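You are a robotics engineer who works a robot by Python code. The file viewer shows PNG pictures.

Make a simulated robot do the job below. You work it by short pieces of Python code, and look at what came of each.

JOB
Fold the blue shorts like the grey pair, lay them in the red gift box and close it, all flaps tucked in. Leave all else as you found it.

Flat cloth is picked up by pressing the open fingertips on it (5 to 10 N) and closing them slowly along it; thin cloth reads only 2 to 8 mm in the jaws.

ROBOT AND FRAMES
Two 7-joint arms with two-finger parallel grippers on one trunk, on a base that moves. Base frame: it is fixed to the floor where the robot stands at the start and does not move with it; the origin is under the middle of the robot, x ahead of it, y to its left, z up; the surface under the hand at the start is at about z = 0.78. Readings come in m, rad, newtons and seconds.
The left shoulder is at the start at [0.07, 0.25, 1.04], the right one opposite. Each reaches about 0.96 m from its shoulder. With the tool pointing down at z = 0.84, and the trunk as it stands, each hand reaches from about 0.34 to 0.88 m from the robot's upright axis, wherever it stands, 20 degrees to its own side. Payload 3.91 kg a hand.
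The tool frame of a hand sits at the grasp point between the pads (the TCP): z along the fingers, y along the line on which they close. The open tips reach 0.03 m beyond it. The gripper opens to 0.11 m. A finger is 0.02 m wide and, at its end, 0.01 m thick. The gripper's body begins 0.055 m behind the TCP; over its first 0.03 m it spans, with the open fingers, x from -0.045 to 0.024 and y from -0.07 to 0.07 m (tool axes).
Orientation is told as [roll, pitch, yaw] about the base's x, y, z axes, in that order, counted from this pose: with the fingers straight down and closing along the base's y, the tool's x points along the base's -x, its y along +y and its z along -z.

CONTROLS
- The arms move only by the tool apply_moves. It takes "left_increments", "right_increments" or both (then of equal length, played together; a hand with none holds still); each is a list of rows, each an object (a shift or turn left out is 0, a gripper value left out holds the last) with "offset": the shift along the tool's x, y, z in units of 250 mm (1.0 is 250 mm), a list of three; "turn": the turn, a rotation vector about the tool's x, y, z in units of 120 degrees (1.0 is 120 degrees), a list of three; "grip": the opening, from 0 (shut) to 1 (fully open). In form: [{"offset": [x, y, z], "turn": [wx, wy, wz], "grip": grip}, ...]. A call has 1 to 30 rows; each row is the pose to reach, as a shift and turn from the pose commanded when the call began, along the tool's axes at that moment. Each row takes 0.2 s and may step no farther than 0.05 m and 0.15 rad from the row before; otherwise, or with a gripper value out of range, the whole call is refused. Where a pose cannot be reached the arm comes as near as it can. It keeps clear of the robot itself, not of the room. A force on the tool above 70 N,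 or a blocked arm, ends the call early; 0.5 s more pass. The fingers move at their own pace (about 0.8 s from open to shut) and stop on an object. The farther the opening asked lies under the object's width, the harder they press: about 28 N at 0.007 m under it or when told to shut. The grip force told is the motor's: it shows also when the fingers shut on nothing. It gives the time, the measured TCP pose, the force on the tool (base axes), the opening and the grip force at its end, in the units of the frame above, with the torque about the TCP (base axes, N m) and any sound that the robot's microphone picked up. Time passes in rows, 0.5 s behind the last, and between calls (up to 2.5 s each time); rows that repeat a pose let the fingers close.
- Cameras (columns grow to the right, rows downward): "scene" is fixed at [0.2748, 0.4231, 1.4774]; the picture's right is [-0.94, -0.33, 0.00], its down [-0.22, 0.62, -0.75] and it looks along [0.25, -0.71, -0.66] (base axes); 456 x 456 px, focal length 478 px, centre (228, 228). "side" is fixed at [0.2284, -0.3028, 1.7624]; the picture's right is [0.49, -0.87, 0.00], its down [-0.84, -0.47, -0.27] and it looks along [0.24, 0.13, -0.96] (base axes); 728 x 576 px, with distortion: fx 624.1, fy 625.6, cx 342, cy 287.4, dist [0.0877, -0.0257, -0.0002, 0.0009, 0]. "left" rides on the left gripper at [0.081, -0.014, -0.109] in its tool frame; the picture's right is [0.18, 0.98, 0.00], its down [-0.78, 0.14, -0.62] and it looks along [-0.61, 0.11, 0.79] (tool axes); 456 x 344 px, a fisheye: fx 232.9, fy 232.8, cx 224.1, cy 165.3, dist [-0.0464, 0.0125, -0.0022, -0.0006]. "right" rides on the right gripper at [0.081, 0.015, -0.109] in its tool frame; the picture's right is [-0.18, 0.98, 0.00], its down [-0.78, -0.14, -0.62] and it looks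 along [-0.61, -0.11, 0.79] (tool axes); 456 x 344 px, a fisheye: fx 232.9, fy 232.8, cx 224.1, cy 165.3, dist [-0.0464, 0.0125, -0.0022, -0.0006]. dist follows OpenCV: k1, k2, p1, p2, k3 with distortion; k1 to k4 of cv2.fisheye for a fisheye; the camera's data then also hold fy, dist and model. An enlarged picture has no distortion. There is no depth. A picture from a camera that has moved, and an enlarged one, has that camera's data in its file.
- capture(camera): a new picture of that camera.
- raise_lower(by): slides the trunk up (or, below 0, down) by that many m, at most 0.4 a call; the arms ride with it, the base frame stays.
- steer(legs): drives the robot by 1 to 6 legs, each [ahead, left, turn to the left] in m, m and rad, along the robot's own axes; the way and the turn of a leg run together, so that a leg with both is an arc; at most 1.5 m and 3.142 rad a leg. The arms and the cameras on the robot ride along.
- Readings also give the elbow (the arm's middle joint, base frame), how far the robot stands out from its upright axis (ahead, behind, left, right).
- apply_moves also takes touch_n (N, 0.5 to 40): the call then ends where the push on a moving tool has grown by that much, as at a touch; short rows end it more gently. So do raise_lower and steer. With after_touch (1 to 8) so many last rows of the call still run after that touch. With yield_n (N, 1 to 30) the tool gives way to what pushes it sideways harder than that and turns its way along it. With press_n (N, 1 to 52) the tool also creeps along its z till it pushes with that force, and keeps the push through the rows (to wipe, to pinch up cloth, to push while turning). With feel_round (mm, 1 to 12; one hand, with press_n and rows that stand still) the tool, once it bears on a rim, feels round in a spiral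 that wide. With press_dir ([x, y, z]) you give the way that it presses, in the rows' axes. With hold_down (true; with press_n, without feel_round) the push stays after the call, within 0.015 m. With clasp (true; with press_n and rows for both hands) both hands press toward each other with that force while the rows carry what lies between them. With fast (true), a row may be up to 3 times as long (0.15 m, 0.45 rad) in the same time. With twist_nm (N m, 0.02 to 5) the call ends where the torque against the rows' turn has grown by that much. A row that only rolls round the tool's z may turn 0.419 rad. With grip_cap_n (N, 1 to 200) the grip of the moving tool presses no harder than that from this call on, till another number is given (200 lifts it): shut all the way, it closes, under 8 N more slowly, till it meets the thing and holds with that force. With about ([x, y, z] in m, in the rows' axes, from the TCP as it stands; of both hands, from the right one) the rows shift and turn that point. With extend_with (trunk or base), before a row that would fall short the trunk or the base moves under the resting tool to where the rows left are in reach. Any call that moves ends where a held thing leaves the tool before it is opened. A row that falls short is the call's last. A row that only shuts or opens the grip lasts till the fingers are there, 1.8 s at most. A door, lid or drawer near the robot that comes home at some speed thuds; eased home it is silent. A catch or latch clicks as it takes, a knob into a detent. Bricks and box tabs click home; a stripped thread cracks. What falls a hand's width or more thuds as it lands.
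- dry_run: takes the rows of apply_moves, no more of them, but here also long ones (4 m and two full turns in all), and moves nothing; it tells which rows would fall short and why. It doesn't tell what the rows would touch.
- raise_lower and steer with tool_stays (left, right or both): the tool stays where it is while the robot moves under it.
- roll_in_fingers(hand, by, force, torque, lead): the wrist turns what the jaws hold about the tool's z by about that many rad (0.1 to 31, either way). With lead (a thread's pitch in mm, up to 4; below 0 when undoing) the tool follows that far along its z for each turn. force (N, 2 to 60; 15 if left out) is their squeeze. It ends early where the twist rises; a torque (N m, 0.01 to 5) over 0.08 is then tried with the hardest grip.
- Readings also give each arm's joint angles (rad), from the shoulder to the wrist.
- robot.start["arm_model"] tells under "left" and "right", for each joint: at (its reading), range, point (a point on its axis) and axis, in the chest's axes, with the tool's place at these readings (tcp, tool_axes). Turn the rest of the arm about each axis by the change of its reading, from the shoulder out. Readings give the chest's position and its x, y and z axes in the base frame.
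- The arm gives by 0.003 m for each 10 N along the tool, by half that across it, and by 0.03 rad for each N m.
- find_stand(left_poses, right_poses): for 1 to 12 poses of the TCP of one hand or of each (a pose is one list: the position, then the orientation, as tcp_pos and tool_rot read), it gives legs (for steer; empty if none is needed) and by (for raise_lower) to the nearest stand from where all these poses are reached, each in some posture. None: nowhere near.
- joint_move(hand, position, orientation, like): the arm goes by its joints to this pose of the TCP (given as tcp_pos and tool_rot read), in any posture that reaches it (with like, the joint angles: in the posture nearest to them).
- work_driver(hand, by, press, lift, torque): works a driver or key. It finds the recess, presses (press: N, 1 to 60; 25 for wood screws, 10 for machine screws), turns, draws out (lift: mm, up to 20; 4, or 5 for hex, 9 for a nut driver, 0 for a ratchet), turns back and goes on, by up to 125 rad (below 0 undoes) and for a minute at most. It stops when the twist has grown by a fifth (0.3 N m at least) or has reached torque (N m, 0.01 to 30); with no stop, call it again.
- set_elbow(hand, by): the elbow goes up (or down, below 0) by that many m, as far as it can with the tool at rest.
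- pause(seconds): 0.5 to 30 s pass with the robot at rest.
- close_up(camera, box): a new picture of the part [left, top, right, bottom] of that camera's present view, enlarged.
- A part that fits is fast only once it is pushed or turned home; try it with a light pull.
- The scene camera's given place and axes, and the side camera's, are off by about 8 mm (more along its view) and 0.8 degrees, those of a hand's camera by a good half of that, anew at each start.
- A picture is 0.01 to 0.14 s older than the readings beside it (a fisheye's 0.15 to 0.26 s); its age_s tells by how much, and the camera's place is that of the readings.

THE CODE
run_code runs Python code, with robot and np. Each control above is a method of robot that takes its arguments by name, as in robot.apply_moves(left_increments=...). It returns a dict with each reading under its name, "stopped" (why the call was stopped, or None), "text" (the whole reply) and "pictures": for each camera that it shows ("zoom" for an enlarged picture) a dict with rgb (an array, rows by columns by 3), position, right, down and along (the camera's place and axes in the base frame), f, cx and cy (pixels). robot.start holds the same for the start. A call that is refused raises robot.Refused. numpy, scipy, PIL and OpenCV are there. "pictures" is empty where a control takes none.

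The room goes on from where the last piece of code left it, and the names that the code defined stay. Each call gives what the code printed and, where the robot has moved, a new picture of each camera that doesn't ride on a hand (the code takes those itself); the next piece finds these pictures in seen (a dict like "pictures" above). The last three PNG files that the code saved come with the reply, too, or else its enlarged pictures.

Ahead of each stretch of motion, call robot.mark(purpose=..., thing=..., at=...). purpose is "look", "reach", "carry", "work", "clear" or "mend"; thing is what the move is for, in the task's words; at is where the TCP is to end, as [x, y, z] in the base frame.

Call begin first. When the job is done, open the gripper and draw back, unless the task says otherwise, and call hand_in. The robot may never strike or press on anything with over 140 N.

Request:
begin()

```text
The code runs in /workdir/runs/start0.
time: 0.0
left_tcp_pos: [0.6227, 0.0735, 0.9873]
left_tool_rot: [0.001, 0.001, 0.003]
left_wrist_force: [-0.8, 0.4, 0.6]
left_wrist_torque: [-0.01, -0.02, 0.0]
left_gripper_width: 0.1103
left_gripper_force: 0.0
left_joint angles: [1.503, 0.342, -1.098, 1.496, 1.463, -2.012, 1.115]
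left_elbow: [0.4509, 0.3686, 1.023]
right_tcp_pos: [0.4786, -0.3227, 0.9251]
right_tool_rot: [0.001, 0.001, 0.0]
right_wrist_force: [0.1, 0.2, 0.8]
right_wrist_torque: [0.0, -0.03, 0.01]
right_gripper_width: 0.11
right_gripper_force: 0.1
right_joint angles: [1.129, 1.04, -0.798, 2.1, -1.574, 2.011, -2.169]
right_elbow: [0.2678, -0.5883, 0.9615]
trunk travel left (down, up): [-0.475, 0.465]
robot x, y, heading: [0.0024, -0.0026, -0.001]
stands out: [0.676, 0.29, 0.45, 0.674]
chest position: [0.0051, -0.001, 1.0392]
chest axes: [[1.0, 0.0, -0.004], [0.0, 1.0, 0.001], [0.004, -0.001, 1.0]]
at 0 s; pictures: scene, side
```

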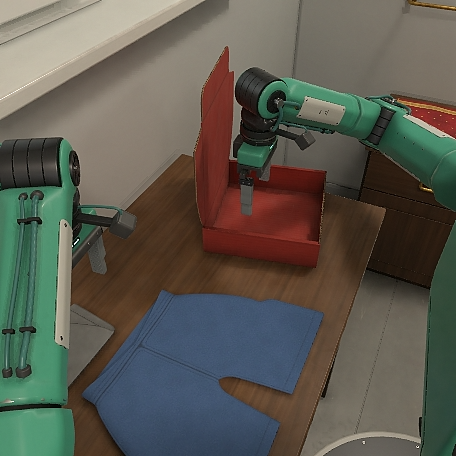

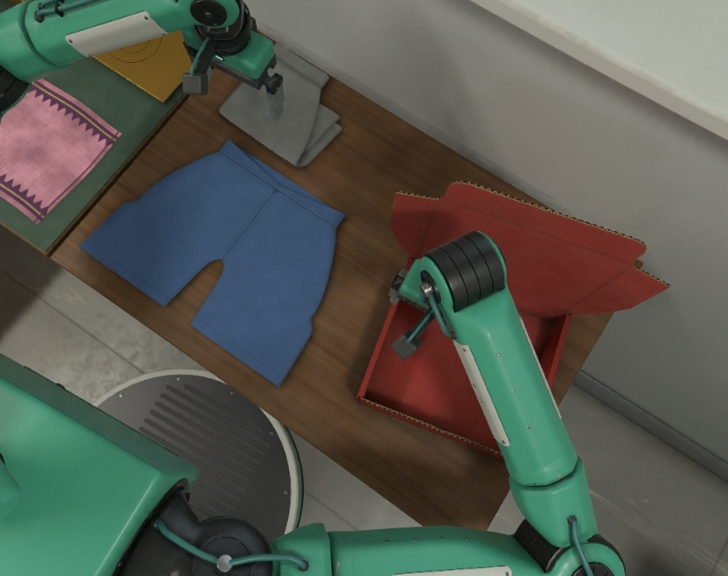

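```python
import json
from PIL import Image
print(robot.start.keys())
print(robot.start['text'])
print(robot.start['arm_model'])
for k,v in robot.start['pictures'].items():
    print(k,{a:(b if a!='rgb' else b.shape) for a,b in v.items()})
z1=robot.close_up(camera='side',box=[200,30,360,190])
print(z1['text'])
l=robot.capture(camera='left'); r=robot.capture(camera='right')
print(l['text'])
Image.fromarray(z1['pictures']['zoom']['rgb']).save('z1.png')
Image.fromarray(l['pictures']['left']['rgb']).resize((912,688),Image.LANCZOS).save('l.png')
Image.fromarray(r['pictures']['right']['rgb']).resize((912,688),Image.LANCZOS).save('r.png')
```

```text
dict_keys(['stopped', 'text', 'time', 'left_tcp_pos', 'left_tool_rot', 'left_wrist_force', 'left_wrist_torque', 'left_gripper_width', 'left_gripper_force', 'left_joint angles', 'left_elbow', 'right_tcp_pos', 'right_tool_rot', 'right_wrist_force', 'right_wrist_torque', 'right_gripper_width', 'right_gripper_force', 'right_joint angles', 'right_elbow', 'trunk travel left (down, up)', 'robot x, y, heading', 'stands out', 'chest position', 'chest axes', 'pictures', 'arm_model'])
time: 0.0
left_tcp_pos: [0.6227, 0.0735, 0.9873]
left_tool_rot: [0.001, 0.001, 0.003]
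left_wrist_force: [-0.8, 0.4, 0.6]
left_wrist_torque: [-0.01, -0.02, 0.0]
left_gripper_width: 0.1103
left_gripper_force: 0.0
left_joint angles: [1.503, 0.342, -1.098, 1.496, 1.463, -2.012, 1.115]
left_elbow: [0.4509, 0.3686, 1.023]
right_tcp_pos: [0.4786, -0.3227, 0.9251]
right_tool_rot: [0.001, 0.001, 0.0]
right_wrist_force: [0.1, 0.2, 0.8]
right_wrist_torque: [0.0, -0.03, 0.01]
right_gripper_width: 0.11
right_gripper_force: 0.1
right_joint angles: [1.129, 1.04, -0.798, 2.1, -1.574, 2.011, -2.169]
right_elbow: [0.2678, -0.5883, 0.9615]
trunk travel left (down, up): [-0.475, 0.465]
robot x, y, heading: [0.0024, -0.0026, -0.001]
stands out: [0.676, 0.29, 0.45, 0.674]
chest position: [0.0051, -0.001, 1.0392]
chest axes: [[1.0, 0.0, -0.004], [0.0, 1.0, 0.001], [0.004, -0.001, 1.0]]
{'left': {'at': [1.50343, 0.34261, -1.09764, 1.49645, 1.46189, -2.01271, 1.11439], 'range': [[-1.15192, 2.96706], [-0.40143, 2.56563], [-2.56563, 2.56563], [0.03491, 2.51327], [-2.86234, 2.86234], [-2.00713, 2.00713], [-3.00197, 3.00197]], 'point': [[0.0658, 0.1755, 0.0004], [0.0658, 0.2511, 0.0003], [0.1786, 0.2914, -0.0069], [0.4484, 0.3687, -0.0149], [0.5136, 0.2807, 0.0343], [0.6132, 0.0767, 0.1427], [0.6136, 0.0766, 0.0877]], 'axis': [[0.0, -1.0, 0.001], [0.0633, 0.001, 0.998], [-0.94, -0.3359, 0.06], [0.0965, -0.4301, -0.8976], [-0.3962, 0.8107, -0.4311], [-0.8972, -0.4417, -0.0059], [-0.007, 0.0008, 1.0]], 'slides': [False, False, False, False, False, False, False], 'tcp': [0.6146, 0.0765, -0.0473], 'tool_axes': [[-1.0, -0.0011, -0.007], [-0.001, 1.0, -0.0008], [0.007, -0.0008, -1.0]]}, 'right': {'at': [1.12905, 1.04004, -0.79744, 2.09981, -1.57516, 2.00992, -2.1691], 'range': [[-1.15192, 2.96706], [-0.40143, 2.56563], [-2.56563, 2.56563], [0.03491, 2.51327], [-2.86234, 2.86234], [-2.00713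, 2.00713], [-3.00197, 3.00197]], 'point': [[0.0658, -0.1733, 0.0008], [0.0658, -0.2489, 0.0009], [0.1208, -0.3524, -0.0248], [0.2663, -0.5867, -0.0772], [0.3429, -0.5094, -0.0265], [0.4704, -0.3211, 0.0811], [0.4708, -0.3211, 0.0261]], 'axis': [[0.0, -1.0, 0.001], [-0.4239, -0.0009, -0.9057], [0.4584, -0.8627, -0.2137], [-0.2423, -0.3526, 0.9039], [0.5069, 0.7484, 0.4278], [-0.8262, 0.5633, -0.0065], [0.007, -0.0012, -1.0]], 'slides': [False, False, False, False, False, False, False], 'tcp': [0.4717, -0.3213, -0.1089], 'tool_axes': [[-1.0, 0.0001, -0.007], [0.0001, 1.0, -0.0012], [0.007, -0.0012, -1.0]]}}
scene {'position': array([0.2748, 0.4231, 1.4774]), 'right': array([-0.9429, -0.333 ,  0.    ]), 'down': array([-0.2194,  0.6213, -0.7522]), 'along': array([ 0.2505, -0.7093, -0.6589]), 'f': 478.2, 'cx': 228.0, 'cy': 228.0, 'age_s': 0.021, 'rgb': (456, 456, 3)}
right {'position': array([ 0.3988, -0.3098,  1.0356]), 'right': array([1.789e-01, 9.839e-01, 7.000e-04]), 'down': array([ 0.7757, -0.1415,  0.6151]), 'along': array([ 0.6053, -0.1094, -0.7885]), 'f': 232.9, 'cx': 224.1, 'cy': 165.3, 'fy': 232.8, 'dist': array([-0.0464,  0.0125, -0.0022, -0.0006]), 'model': 'fisheye', 'age_s': 0.192, 'rgb': (344, 456, 3)}
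left {'position': array([0.5408, 0.0605, 1.096 ]), 'right': array([-1.792e-01,  9.838e-01,  7.000e-04]), 'down': array([0.7759, 0.1409, 0.615 ]), 'along': array([ 0.6049,  0.1107, -0.7885]), 'f': 232.9, 'cx': 224.1, 'cy': 165.3, 'fy': 232.8, 'dist': array([-0.0464,  0.0125, -0.0022, -0.0006]), 'model': 'fisheye', 'age_s': 0.237, 'rgb': (344, 456, 3)}
side {'position': array([ 0.2284, -0.3028,  1.7624]), 'right': array([ 0.4865, -0.8737,  0.    ]), 'down': array([-0.84  , -0.4678, -0.2748]), 'along': array([ 0.2401,  0.1337, -0.9615]), 'f': 624.1, 'cx': 342.0, 'cy': 287.4, 'fy': 625.6, 'dist': array([ 0.0877, -0.0257, -0.0002,  0.0009,  0.    ]), 'model': 'radial', 'age_s': 0.037, 'rgb': (576, 728, 3)}
3.67 times; it has an f, cx and cy of its own
taken
at 0 s; pictures: z1.png, l.png, r.png
```

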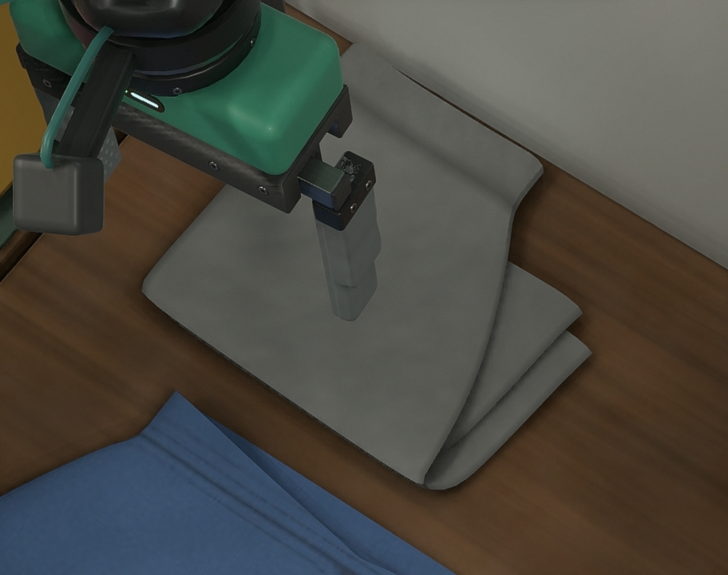

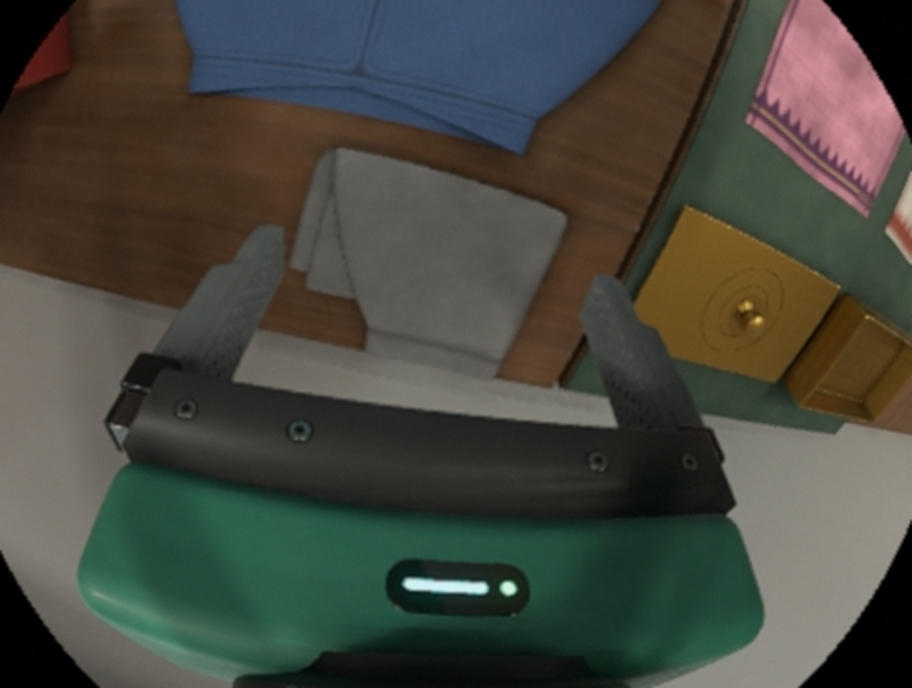

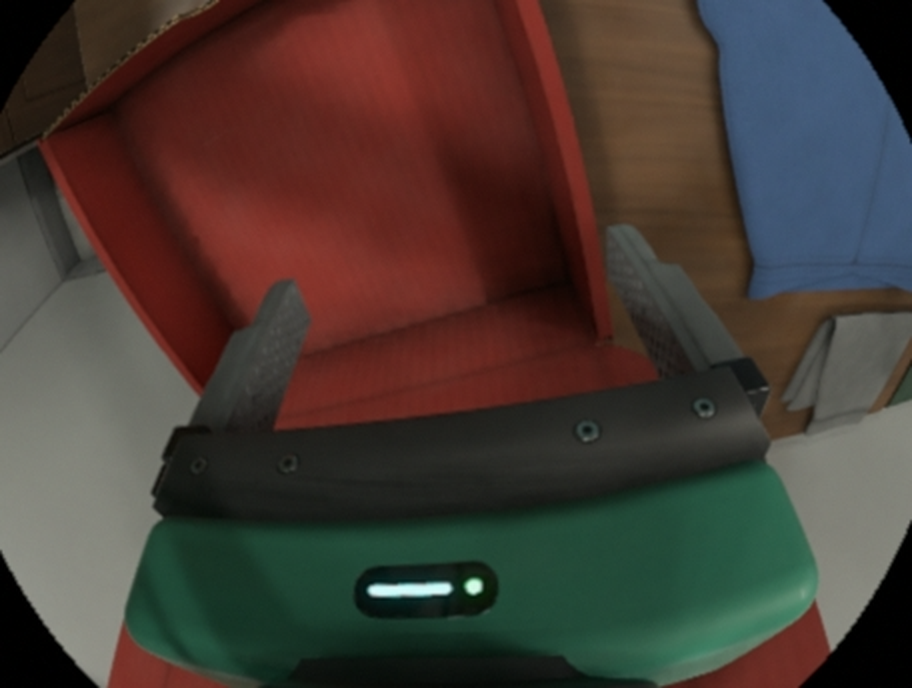

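```python
import cv2
from scipy.spatial.transform import Rotation as Rot
def ray(p,u,v):
    f=p['f']; fy=p.get('fy',f); m=p.get('model',None)
    K=np.array([[f,0,p['cx']],[0,fy,p['cy']],[0,0,1.]])
    pt=np.array([[[u,v]]],float)
    if m=='fisheye': x,y=cv2.fisheye.undistortPoints(pt,K,np.array(p['dist'],float))[0,0]
    elif m=='radial': x,y=cv2.undistortPoints(pt,K,np.array(p['dist'],float))[0,0]
    else: x,y=(u-p['cx'])/f,(v-p['cy'])/fy
    d=x*np.array(p['right'])+y*np.array(p['down'])+np.array(p['along'])
    return np.array(p['position'],float),d/np.linalg.norm(d)
def onz(p,u,v,z=0.78):
    o,d=ray(p,u,v); return o+d*(z-o[2])/d[2]
def proj(p,X):
    X=np.atleast_2d(np.array(X,float))-np.array(p['position'])
    C=np.stack([X@p['right'],X@p['down'],X@p['along']],1)
    f=p['f']; fy=p.get('fy',f); m=p.get('model',None)
    K=np.array([[f,0,p['cx']],[0,fy,p['cy']],[0,0,1.]])
    if m=='fisheye': r=cv2.fisheye.projectPoints(C[:,None,:],np.zeros(3),np.zeros(3),K,np.array(p['dist'],float))[0][:,0]
    elif m=='radial': r=cv2.projectPoints(C,np.zeros(3),np.zeros(3),K,np.array(p['dist'],float))[0][:,0]
    else: r=np.stack([C[:,0]/C[:,2]*f+p['cx'],C[:,1]/C[:,2]*fy+p['cy']],1)
    return r
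def tri(obs):
    A=np.zeros((3,3));b=np.zeros(3);R=[]
    for p,u,v in obs:
        o,d=ray(p,u,v); M=np.eye(3)-np.outer(d,d); A+=M;b+=M@o;R.append((o,d))
    X=np.linalg.solve(A,b)
    return X,[float(np.linalg.norm(np.cross(X-o,d))) for o,d in R]
def zoom(cam,box,name=None):
    p=robot.close_up(camera=cam,box=box)['pictures']['zoom']
    if name: Image.fromarray(p['rgb']).save(name)
    return p
def cap(cam,name=None,s=2):
    p=robot.capture(camera=cam)['pictures'][cam]
    if name:
        h,w=p['rgb'].shape[:2]
        Image.fromarray(p['rgb']).resize((int(w*s),int(h*s)),Image.LANCZOS).save(name)
    return p
np.set_printoptions(precision=4,suppress=True)
S0=robot.start['pictures']
zb1=zoom('side',[340,160,690,490],'a.png')
zb2=zoom('scene',[150,35,390,275],'b.png')
zs=zoom('side',[60,120,380,400],'c.png')
for z in (zb1,zb2,zs): print({a:(b if a!='rgb' else b.shape) for a,b in z.items()})
```

```text
{'position': array([ 0.2284, -0.3028,  1.7624]), 'right': array([ 0.4865, -0.8737,  0.    ]), 'down': array([-0.84  , -0.4678, -0.2748]), 'along': array([ 0.2401,  0.1337, -0.9615]), 'f': 1096.9, 'cx': 67.8, 'cy': 222.5, 'age_s': 0.037, 'rgb': (575, 728, 3)}
{'position': array([0.2748, 0.4231, 1.4774]), 'right': array([-0.9429, -0.333 ,  0.    ]), 'down': array([-0.2194,  0.6213, -0.7522]), 'along': array([ 0.2505, -0.7093, -0.6589]), 'f': 908.6, 'cx': 148.2, 'cy': 366.7, 'age_s': 0.021, 'rgb': (456, 456, 3)}
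{'position': array([ 0.2284, -0.3028,  1.7624]), 'right': array([ 0.4865, -0.8737,  0.    ]), 'down': array([-0.84  , -0.4678, -0.2748]), 'along': array([ 0.2401,  0.1337, -0.9615]), 'f': 1290.7, 'cx': 611.8, 'cy': 343.0, 'age_s': 0.037, 'rgb': (575, 728, 3)}
at 0 s; pictures: a.png, b.png, c.png
```

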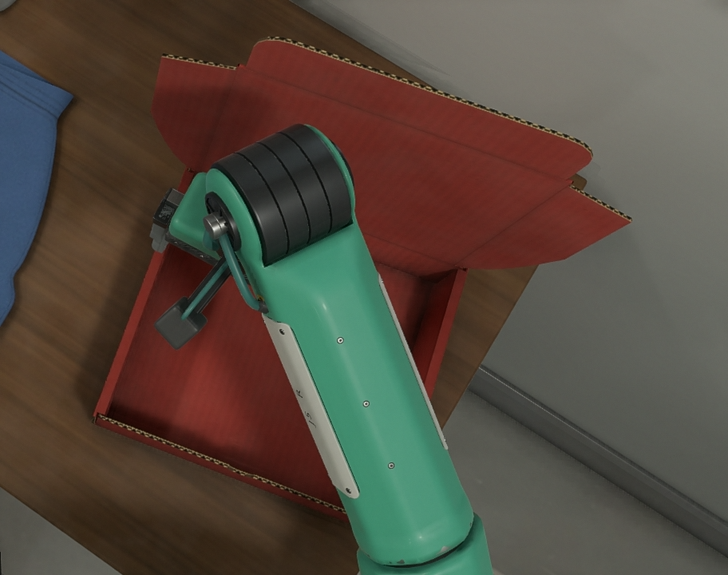

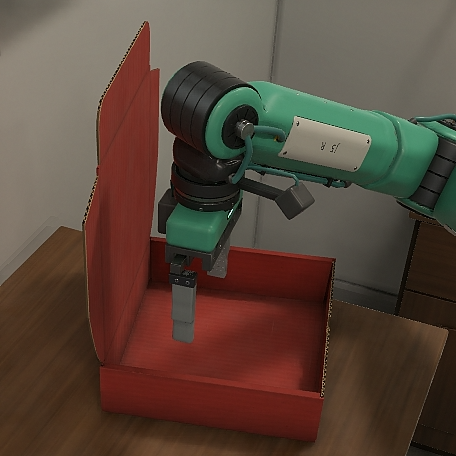

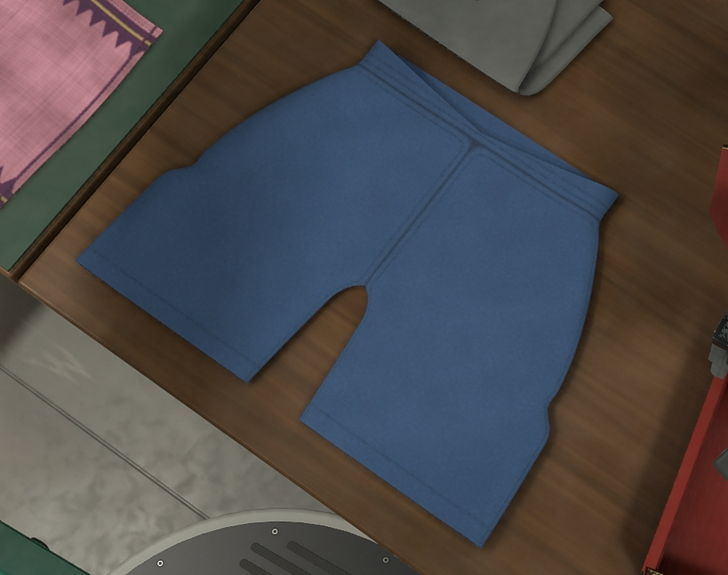

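```python
pts={'waistL':(379,39),'waistR':(620,193),'hemLo':(76,261),'hemLi':(249,381),'hemRi':(300,417),'hemRo':(482,548),'crotch':(363,286),'hipL':(192,165),'hipR':(549,405),'wbL':(358,64),'wbR':(599,222),'wc':(474,143)}
for k,(u,v) in pts.items(): print(k,onz(zs,u,v,0.785))
zg=z1['pictures']['zoom']
for k,(u,v) in {'foldL':(143,290),'foldR':(428,486),'waistR':(543,170),'waistL':(356,43),'hem1':(582,312),'hem2':(591,353)}.items(): print('grey',k,onz(zg,u,v,0.795))
za=zoom('scene',[185,150,335,275],'a.png')
zb=zoom('scene',[170,40,290,160],'b.png')
zc=zoom('scene',[50,290,140,390],'c.png')
```

```text
waistL [0.6101 0.1348 0.785 ]
waistR [ 0.5868 -0.1109  0.785 ]
hemLo [0.3231 0.2419 0.785 ]
hemLi [0.3077 0.0657 0.785 ]
hemRi [0.3028 0.0152 0.785 ]
hemRo [ 0.2846 -0.1596  0.785 ]
crotch [0.4172 0.0295 0.785 ]
hipL [0.4376 0.2077 0.785 ]
hipR [ 0.405  -0.1486  0.785 ]
wbL [0.5816 0.1378 0.785 ]
wbR [ 0.5564 -0.1083  0.785 ]
wc [0.567  0.0157 0.785 ]
grey foldL [0.6433 0.1726 0.795 ]
grey foldR [0.6205 0.0018 0.795 ]
grey waistR [0.7935 0.038  0.795 ]
grey waistL [0.8114 0.1542 0.795 ]
grey hem1 [ 0.7349 -0.0164  0.795 ]
grey hem2 [ 0.7179 -0.0307  0.795 ]
at 0 s; pictures: a.png, b.png, c.png
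```

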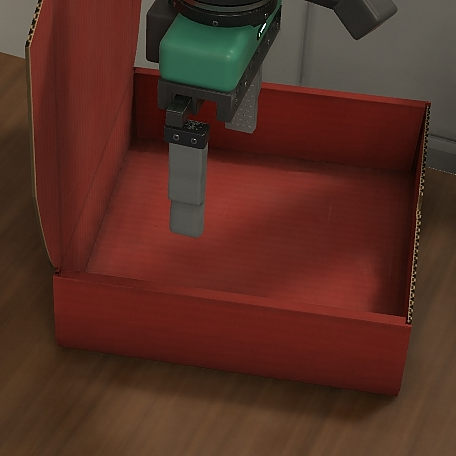

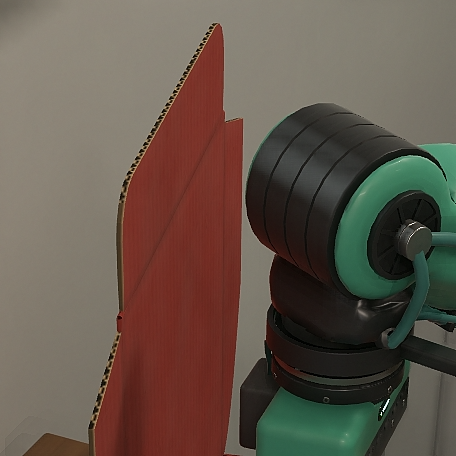

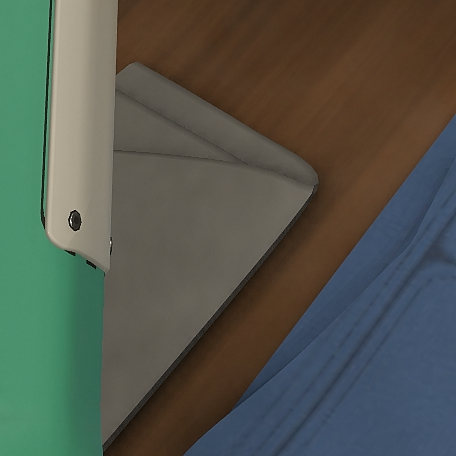

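```python
zl=zoom('left',[130,60,300,200],'a.png')
def enh(p,name,lo=None,hi=None):
    a=p['rgb'].astype(float)
    lo=np.percentile(a,1) if lo is None else lo; hi=np.percentile(a,99) if hi is None else hi
    Image.fromarray(np.clip((a-lo)/(hi-lo)*255,0,255).astype(np.uint8)).save(name)
enh(zl,'a.png')
z2=zoom('side',[265,80,355,175]); enh(z2,'b.png')
z3=zoom('side',[210,30,340,140]); enh(z3,'c.png',40,130)
print(zl['rgb'].shape, zl['f'])
```

```text
(456, 456, 3) 541.1
at 0 s; pictures: a.png, b.png, c.png
```

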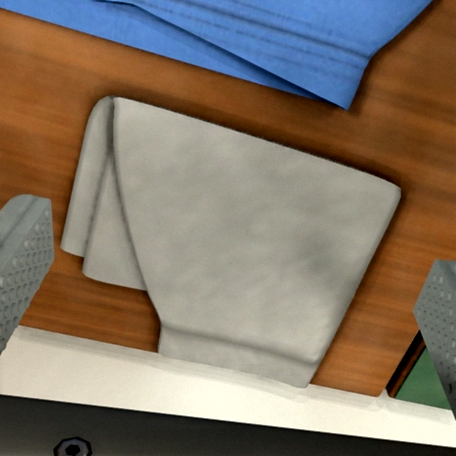

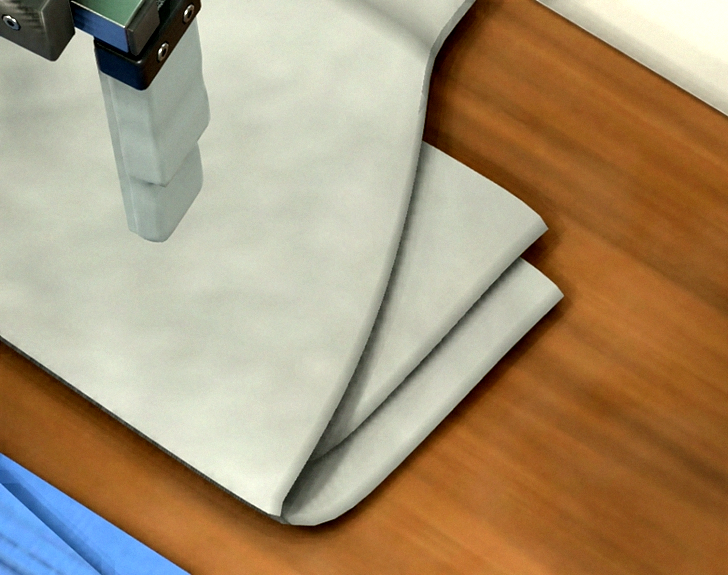

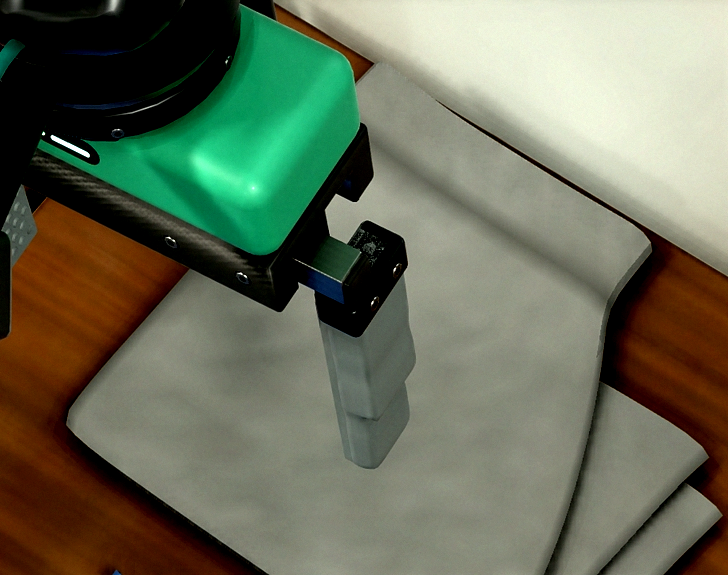

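```python
A={'foldL':((143,290),(401,189)),'foldR':((428,486),(114,98)),'waistR':((543,170),(159,353)),'waistL':((356,43),(307,387)),'hem1':((582,312),(84,275)),'hem2':((591,353),(61,248)),'wbR':((514,210),(161,323)),'blueWL':((177,391),(347,109))}
for k,(a,b) in A.items(): print(k,*tri([(zg,*a),(zl,*b)]))
print('box')
B={'FLtop':((96,415),(410,322),za),'lidTL':((163,55),(91,424),zb),'lidTR':((632,218),(243,119),zb),'tuckR':((590,150),(218,24),zb),'tuckL':((265,39),(122,200),zb),'BRtop':((466,269),(135,68),za),'creaseL':((248,66),(121,314),zb),'creaseR':((572,181),(225,113),zb)}
for k,(a,b,zz) in B.items(): print(k,*tri([(zb1,*a),(zz,*b)]))
for k,(u,v) in {'BLbot':(57,346),'FLbot':(399,395)}.items(): print(k,onz(za,u,v,0.78))
for k,(u,v) in {'BLtop':(54,276),'FLtop':(410,322),'FRtop':(430,102),'BRtop':(135,68)}.items(): print(k,onz(za,u,v,0.85))
zr=zoom('right',[0,0,330,230],'a.png')
z4=zoom('side',[345,370,440,440],'b.png')
z5=zoom('side',[530,225,680,345],'c.png')
```

```text
foldL [0.6461 0.1675 0.8025] [0.0059410528156199115, 0.005941052815619656]
foldR [0.6281 0.0023 0.7919] [0.00603736865837951, 0.006037368658379706]
waistR [0.7906 0.0366 0.8081] [0.0046827218796062185, 0.004682721879606288]
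waistL [0.797  0.1435 0.8205] [0.0013305810504280324, 0.0013305810504280946]
hem1 [ 0.7391 -0.0152  0.7992] [0.005857962099927192, 0.005857962099927156]
hem2 [ 0.7233 -0.0294  0.7967] [0.005689281644996087, 0.005689281644996046]
wbR [0.7636 0.0367 0.8093] [0.004019554422190679, 0.004019554422190291]
blueWL [0.6117 0.1278 0.7933] [0.006136538303060057, 0.0061365383030600636]
box
FLtop [ 0.3284 -0.2763  0.8426] [0.004195444824517903, 0.004195444824517919]
lidTL [ 0.5519 -0.2016  1.0474] [0.0038382090037463253, 0.0038382090037463543]
lidTR [ 0.5988 -0.5372  1.0449] [0.001391148108072079, 0.0013911481080721082]
tuckR [ 0.5898 -0.4733  1.1221] [0.0031420803073615644, 0.0031420803073615353]
tuckL [ 0.5595 -0.2639  1.1227] [0.0036275396125940063, 0.003627539612593809]
BRtop [ 0.5922 -0.495   0.8423] [0.003297916222414729, 0.0032979162224148744]
creaseL [ 0.5614 -0.2597  1.0698] [0.002475853044807463, 0.0024758530448074955]
creaseR [ 0.5911 -0.4849  1.0702] [0.0018442353889016182, 0.0018442353889016542]
BLbot [ 0.5632 -0.2407  0.78  ]
FLbot [ 0.3313 -0.2729  0.78  ]
BLtop [ 0.5604 -0.2347  0.85  ]
FLtop [ 0.332  -0.2686  0.85  ]
FRtop [ 0.3657 -0.5156  0.85  ]
BRtop [ 0.592  -0.4852  0.85  ]
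at 0 s; pictures: a.png, b.png, c.png
```

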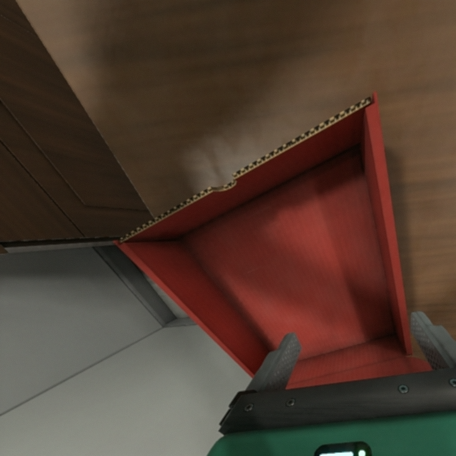

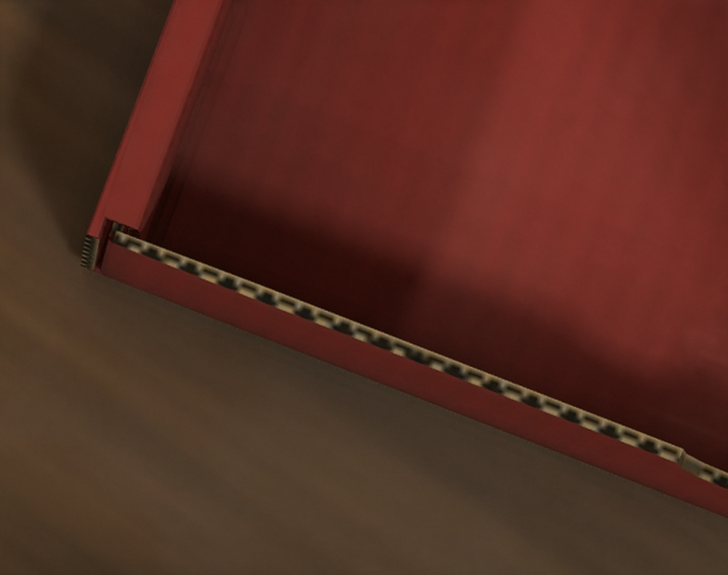

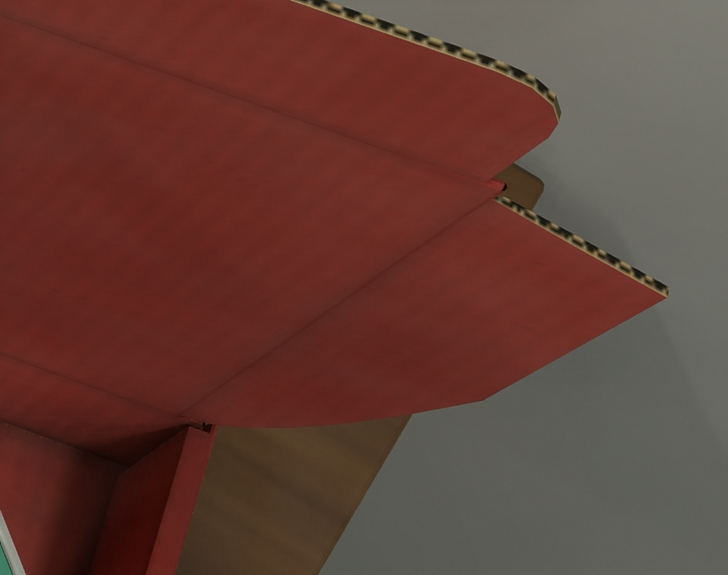

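```python
from PIL import ImageDraw
R0=np.diag([-1.,1,-1])
def Rof(rpy): return Rot.from_euler('xyz',rpy).as_matrix()@R0
def rpyof(R): return Rot.from_matrix(R@R0.T).as_euler('xyz')
st=robot.start
def tips(r,h):
    p=np.array(r[h+'_tcp_pos']);R=Rof(r[h+'_tool_rot']);w=r[h+'_gripper_width']/2
    return np.array([p+R@np.array([sx*0.01,sy*(w+t),0.03]) for sy in(-1,1) for t in (0,0.01) for sx in(-1,1)])
def overlay(p,P,name,col=(255,255,0),s=1,lines=None):
    im=Image.fromarray(p['rgb']); im=im.resize((im.width*s,im.height*s),Image.LANCZOS); d=ImageDraw.Draw(im)
    if P is not None and len(P):
        for u,v in proj(p,P)*s: d.ellipse([u-1.5,v-1.5,u+1.5,v+1.5],fill=col)
    for L in (lines or []):
        L=np.array(L); Q=np.concatenate([np.linspace(L[i],L[i+1],8) for i in range(len(L)-1)])
        d.line([tuple(x) for x in proj(p,Q)*s],fill=(0,255,255),width=1)
    im.save(name)
T=np.vstack([tips(st,'left'),tips(st,'right')])
zt1=zoom('side',[185,35,305,135]); overlay(zt1,T,'a.png')
zt2=zoom('scene',[220,160,296,236]); overlay(zt2,T,'b.png')
zt3=zoom('scene',[60,210,136,286]); overlay(zt3,T,'c.png')
print(proj(zt1,T[:8]),proj(zt2,T[8:]),proj(zt3,T[:8]))
sd=S0['side'];sc=S0['scene']
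print('table',[onz(sd,*q) for q in [(52,258),(300,425),(486,530),(612,315),(640,262),(350,88),(188,98)]])
print('table',[onz(sc,*q) for q in [(385,209),(182,154),(303,455)]])
print('cab',[onz(sc,*q,0) for q in [(368,268),(428,289)]], 'wall',onz(sc,360,197,0))
print('base',[onz(sd,*q,0.2) for q in [(298,480),(180,372),(250,398)]])
```

```text
[[591.6644 381.5198]
 [550.8697 443.6067]
 [626.3186 398.6552]
 [585.6489 460.9235]
 [215.9654 195.7482]
 [173.85   255.8856]
 [182.4855 179.1933]
 [140.2554 239.1586]] [[233.7876 104.4143]
 [288.8154 115.4337]
 [241.9225  88.9559]
 [296.603   99.8205]
 [136.0808 290.0818]
 [195.2366 303.0458]
 [126.3758 308.5236]
 [185.9374 321.6894]] [[199.1293 352.3862]
 [269.2993 371.5006]
 [220.0795 325.465 ]
 [289.703  344.2053]
 [-62.7694 688.9298]
 [ 13.9974 713.0349]
 [-89.7158 723.5563]
 [-12.295  748.2079]]
table [array([0.2868, 0.2717, 0.78  ]), array([ 0.251 , -0.2164,  0.78  ]), array([ 0.256 , -0.5266,  0.78  ]), array([ 0.6429, -0.5637,  0.78  ]), array([ 0.7466, -0.5683,  0.78  ]), array([0.8031, 0.001 , 0.78  ]), array([0.6447, 0.241 , 0.78  ])]
table [array([ 0.219 , -0.5119,  0.78  ]), array([ 0.7571, -0.5711,  0.78  ]), array([0.2737, 0.1028, 0.78  ])]
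cab [array([ 0.1849, -1.1218,  0.    ]), array([-0.0615, -1.0826,  0.    ])] wall [ 0.2856 -1.6145  0.    ]
base [array([ 0.1529, -0.2251,  0.2   ]), array([0.2312, 0.1607, 0.2   ]), array([ 0.2605, -0.0249,  0.2   ])]
at 0 s; pictures: a.png, b.png, c.png
```

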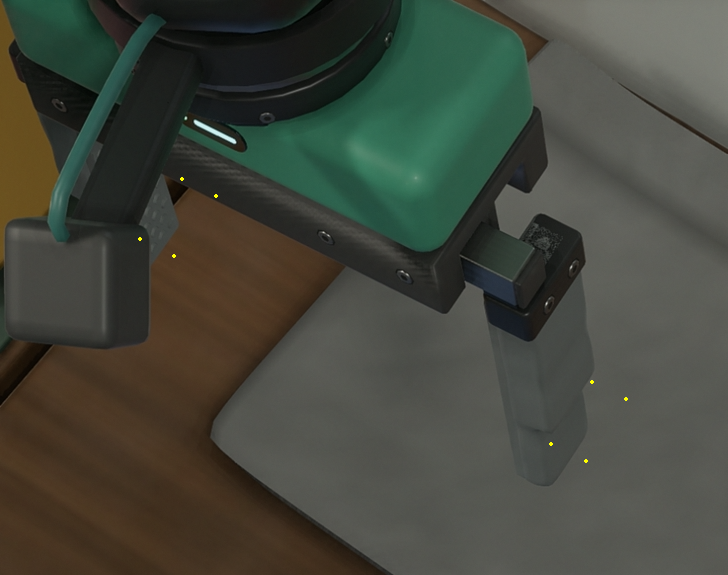

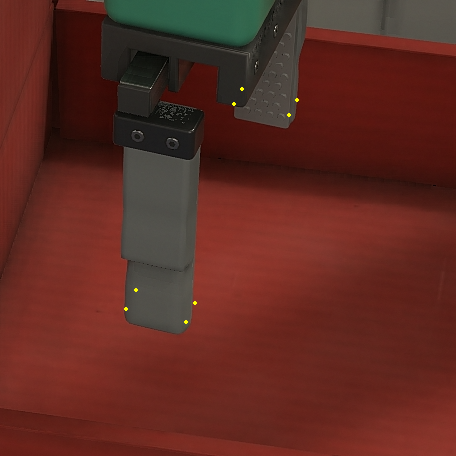

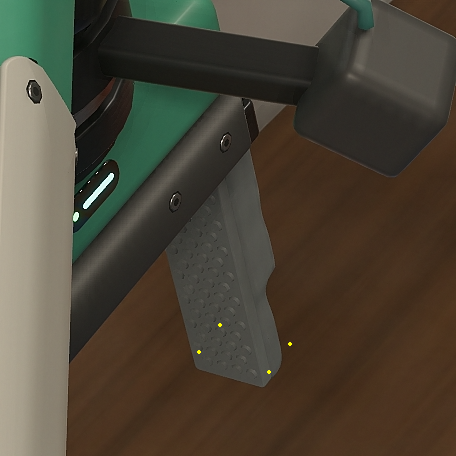

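```python
zsc=zoom('scene',[75,240,335,456],'a.png')
zl2=zoom('left',[60,0,330,200],'b.png')
zr2=zoom('right',[280,0,456,200],'c.png')
Image.fromarray(zsc['rgb']).resize((912,912),Image.LANCZOS).save('a.png')
Image.fromarray(zl2['rgb']).resize((912,912),Image.LANCZOS).save('b.png')
Image.fromarray(zr2['rgb']).resize((912,912),Image.LANCZOS).save('c.png')
print(zsc['rgb'].shape,zl2['rgb'].shape,zr2['rgb'].shape)
```

```text
(456, 456, 3) (456, 456, 3) (456, 456, 3)
at 0 s; pictures: a.png, b.png, c.png
```

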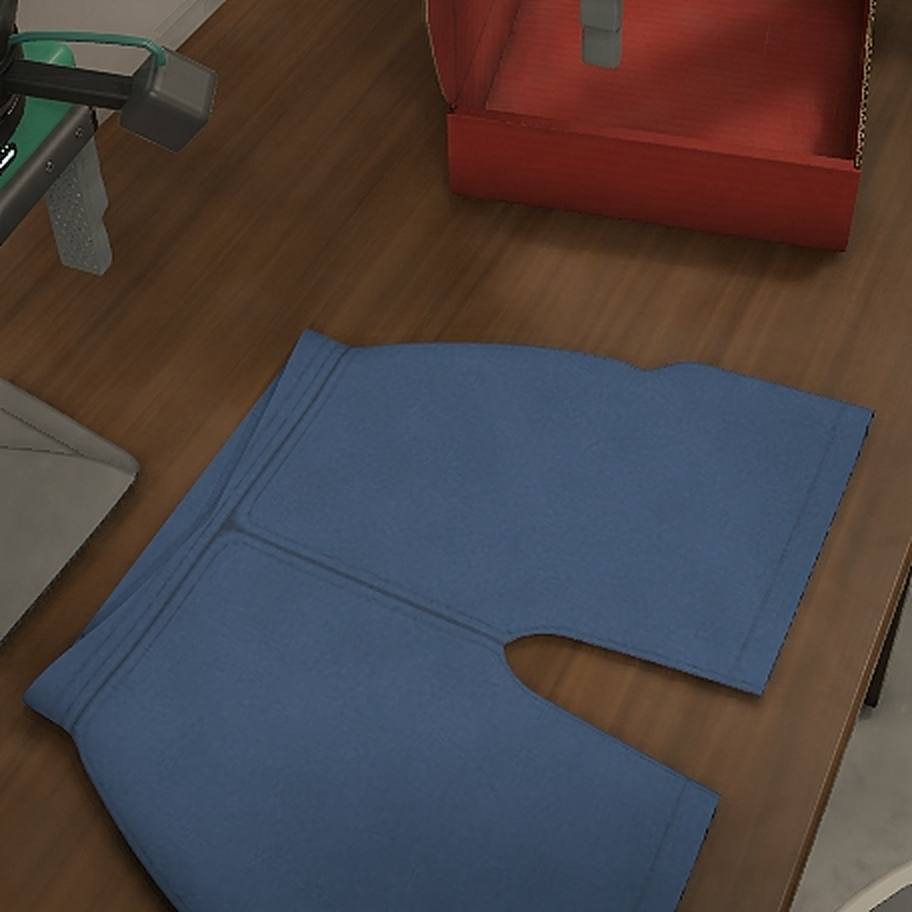

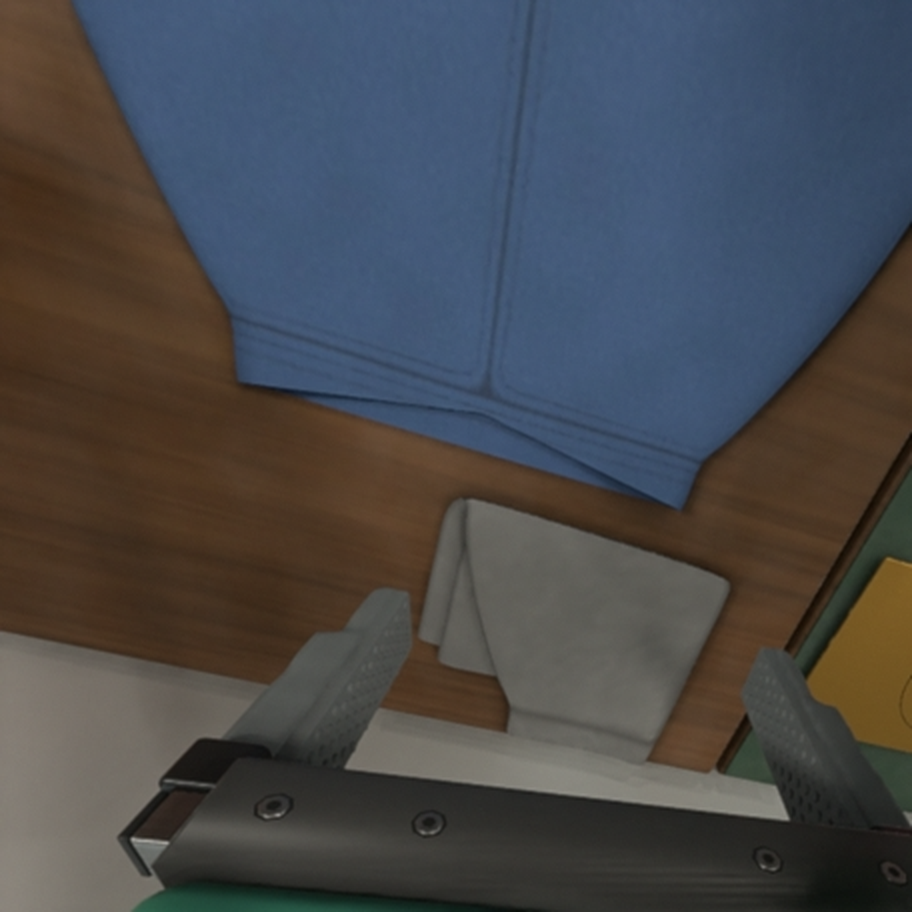

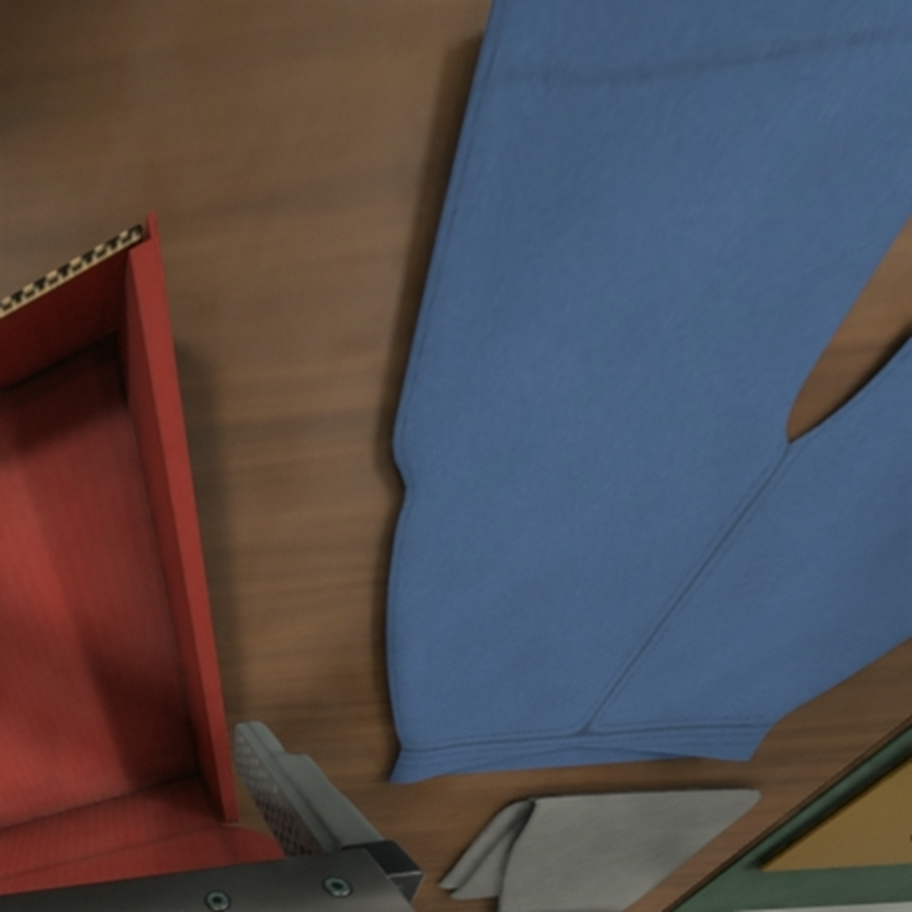

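```python
from scipy.optimize import least_squares
CAMS=['side','scene','left','right']
CORR={c:np.zeros(6) for c in CAMS}
def fix(p,cam,c=None):
    c=CORR[cam] if c is None else c
    R=np.stack([p['right'],p['down'],p['along']],1)
    U,_,Vt=np.linalg.svd(R);R=U@Vt
    R2=R@Rot.from_rotvec(c[3:]).as_matrix()
    q=dict(p);q['position']=np.array(p['position'])+R@c[:3];q['right'],q['down'],q['along']=R2.T
    return q
OBS=[];KNOWN={};ZPRI={}
def add(cam,p,d,s=1,sig=2.0):
    pp={k:v for k,v in p.items() if k!='rgb'}
    for k,(u,v) in d.items(): OBS.append((cam,pp,k,u/s,v/s,sig/s))
add('side',zs,{'waistL':(379,39),'waistR':(620,193),'hemLi':(249,381),'hemRi':(300,417),'hemRo':(482,548),'crotch':(363,286),'hipR':(549,405),'wc':(474,143),'hemLo':(76,261)})
add('scene',zsc,{'waistL':(23,700),'waistR':(307,329),'hemLi':(720,796),'hemRi':(763,694),'hemRo':(875,411),'crotch':(503,648),'hipR':(648,370),'wc':(233,527),'FLtop':(861,168),'BLtop':(448,114),'FLbot':(847,250),'BLbot':(451,193)},2,2.5)
add('left',zl2,{'waistL':(682,510),'waistR':(239,382),'wc':(486,392)},2,2.5)
add('right',zr2,{'waistL':(750,760),'waistR':(391,782),'wc':(585,733),'crotch':(790,443),'hipR':(406,488),'FLtop':(154,212),'BLtop':(238,821),'hem2':(439,887)},2,2.5)
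add('side',zg,{k:a for k,(a,b) in A.items() if k in('hem1','hem2')},1,3); add('left',zl,{k:b for k,(a,b) in A.items() if k in('hem1','hem2')})
add('side',zg,{'gwR':(543,170),'gwbR':(514,210),'gfL':(143,290)},1,4); add('left',zl,{'gwR':(159,353),'gwbR':(161,323),'gfL':(401,189)},1,3)
add('side',z4,{'FLtop':(86,236)},1,4); add('right',zr,{'FLtop':(377,93),'FRtop':(116,244)},1,1.5); add('scene',za,{'FRtop':(431,102)})
for k in ['lidTL','lidTR','creaseL','creaseR']:
    a,b,zz=B[k]; add('side',zb1,{k:a}); add('scene',zz,{k:b},1,3)
# fingertips
def tp(r,h,loc): return np.array(r[h+'_tcp_pos'])+Rof(r[h+'_tool_rot'])@np.array(loc)
KNOWN['tL1']=tp(st,'left',[0,-0.055,0.03]); KNOWN['tL1o']=tp(st,'left',[0,-0.064,0.03])
KNOWN['tR1']=tp(st,'right',[0,-0.055,0.03]); KNOWN['tR2o']=tp(st,'right',[0,0.064,0.03])
add('scene',zt3,{'tL1':(231,378)},1,3); add('side',zt1,{'tL1o':(567,460)},1,4)
add('scene',zt2,{'tR1':(263,123),'tR2o':(157,329)},1,3)
ZPRI.update({'FLbot':(0.78,0.004),'BLbot':(0.78,0.004)})
PTS={}
def BA(verbose=True):
    names=sorted({o[2] for o in OBS}); idx={n:i for i,n in enumerate(names)}
    X0=[]
    for n in names:
        ob=[(fix(o[1],o[0]),o[3],o[4]) for o in OBS if o[2]==n]
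        if n in KNOWN: X0.append(KNOWN[n])
        elif len(ob)>1: X0.append(tri(ob)[0])
        else: X0.append(onz(*ob[0],ZPRI.get(n,(0.785,))[0]))
    x0=np.r_[np.concatenate([CORR[c] for c in CAMS]),np.ravel(X0)]
    sig={'side':[.005,.005,.008,.009,.009,.009],'scene':[.005,.005,.008,.009,.009,.009],'left':[.003,.003,.004,.005,.005,.005],'right':[.003,.003,.004,.005,.005,.005]}
    def res(x):
        C={c:x[6*i:6*i+6] for i,c in enumerate(CAMS)};X=x[24:].reshape(-1,3);r=[];cache={}
        for cam,p,n,u,v,s in OBS:
            if id(p) not in cache: cache[id(p)]=fix(p,cam,C[cam])
            r+=list((proj(cache[id(p)],X[idx[n]])[0]-[u,v])/s)
        for c in CAMS: r+=list(C[c]/sig[c])
        for n in names:
            if n in KNOWN: r+=list((X[idx[n]]-KNOWN[n])/0.001)
            elif n in ZPRI: r.append((X[idx[n]][2]-ZPRI[n][0])/ZPRI[n][1])
            elif sum(o[2]==n for o in OBS)==1: r.append((X[idx[n]][2]-0.785)/0.01)
        return np.array(r)
    s=least_squares(res,x0,loss='soft_l1',x_scale=0.01)
    for i,c in enumerate(CAMS): CORR[c]=s.x[6*i:6*i+6]
    for n in names: PTS[n]=s.x[24:].reshape(-1,3)[idx[n]]
    r=res(s.x)[:2*len(OBS)].reshape(-1,2)
    if verbose:
        for c in CAMS: print(c,CORR[c])
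        print('rms',np.sqrt((r**2).mean()),[(OBS[i][0],OBS[i][2],r[i].round(1)) for i in range(len(OBS)) if np.abs(r[i]).max()>2])
BA()
for n,v in PTS.items(): print(n,v)
```

```text
side [ 0.0063  0.0026 -0.0019  0.0098  0.0034 -0.0018]
scene [ 0.0003 -0.0001  0.0025  0.0053 -0.0007 -0.0019]
left [0.0018 0.0005 0.0003 0.0001 0.0002 0.0033]
right [ 0.001  -0.0009 -0.0003  0.0023 -0.003   0.0009]
rms 0.354623005493704 []
BLbot [ 0.5669 -0.2487  0.78  ]
BLtop [ 0.5659 -0.2473  0.8442]
FLbot [ 0.3333 -0.2813  0.78  ]
FLtop [ 0.3329 -0.2801  0.844 ]
FRtop [ 0.3701 -0.5486  0.8355]
creaseL [ 0.5671 -0.2656  1.0718]
creaseR [ 0.5969 -0.4909  1.0736]
crotch [0.4305 0.0264 0.7797]
gfL [0.6563 0.1714 0.7935]
gwR [0.8133 0.0386 0.7876]
gwbR [0.7847 0.0387 0.7894]
hem1 [ 0.7551 -0.0161  0.7848]
hem2 [ 0.7376 -0.0309  0.7843]
hemLi [0.3183 0.0624 0.7816]
hemLo [0.3336 0.2381 0.785 ]
hemRi [0.3125 0.0109 0.7838]
hemRo [ 0.2953 -0.1649  0.7854]
hipR [ 0.4149 -0.1534  0.7836]
lidTL [ 0.5576 -0.2073  1.0491]
lidTR [ 0.6049 -0.5432  1.0487]
tL1 [0.6228 0.0186 0.9572]
tL1o [0.6226 0.0095 0.9571]
tR1 [ 0.4787 -0.3779  0.8953]
tR2o [ 0.4788 -0.2586  0.8951]
waistL [0.6183 0.1291 0.7943]
waistR [ 0.5975 -0.115   0.7881]
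wc [0.5789 0.0114 0.7851]
at 0 s; pictures: none, as the robot has not moved
```

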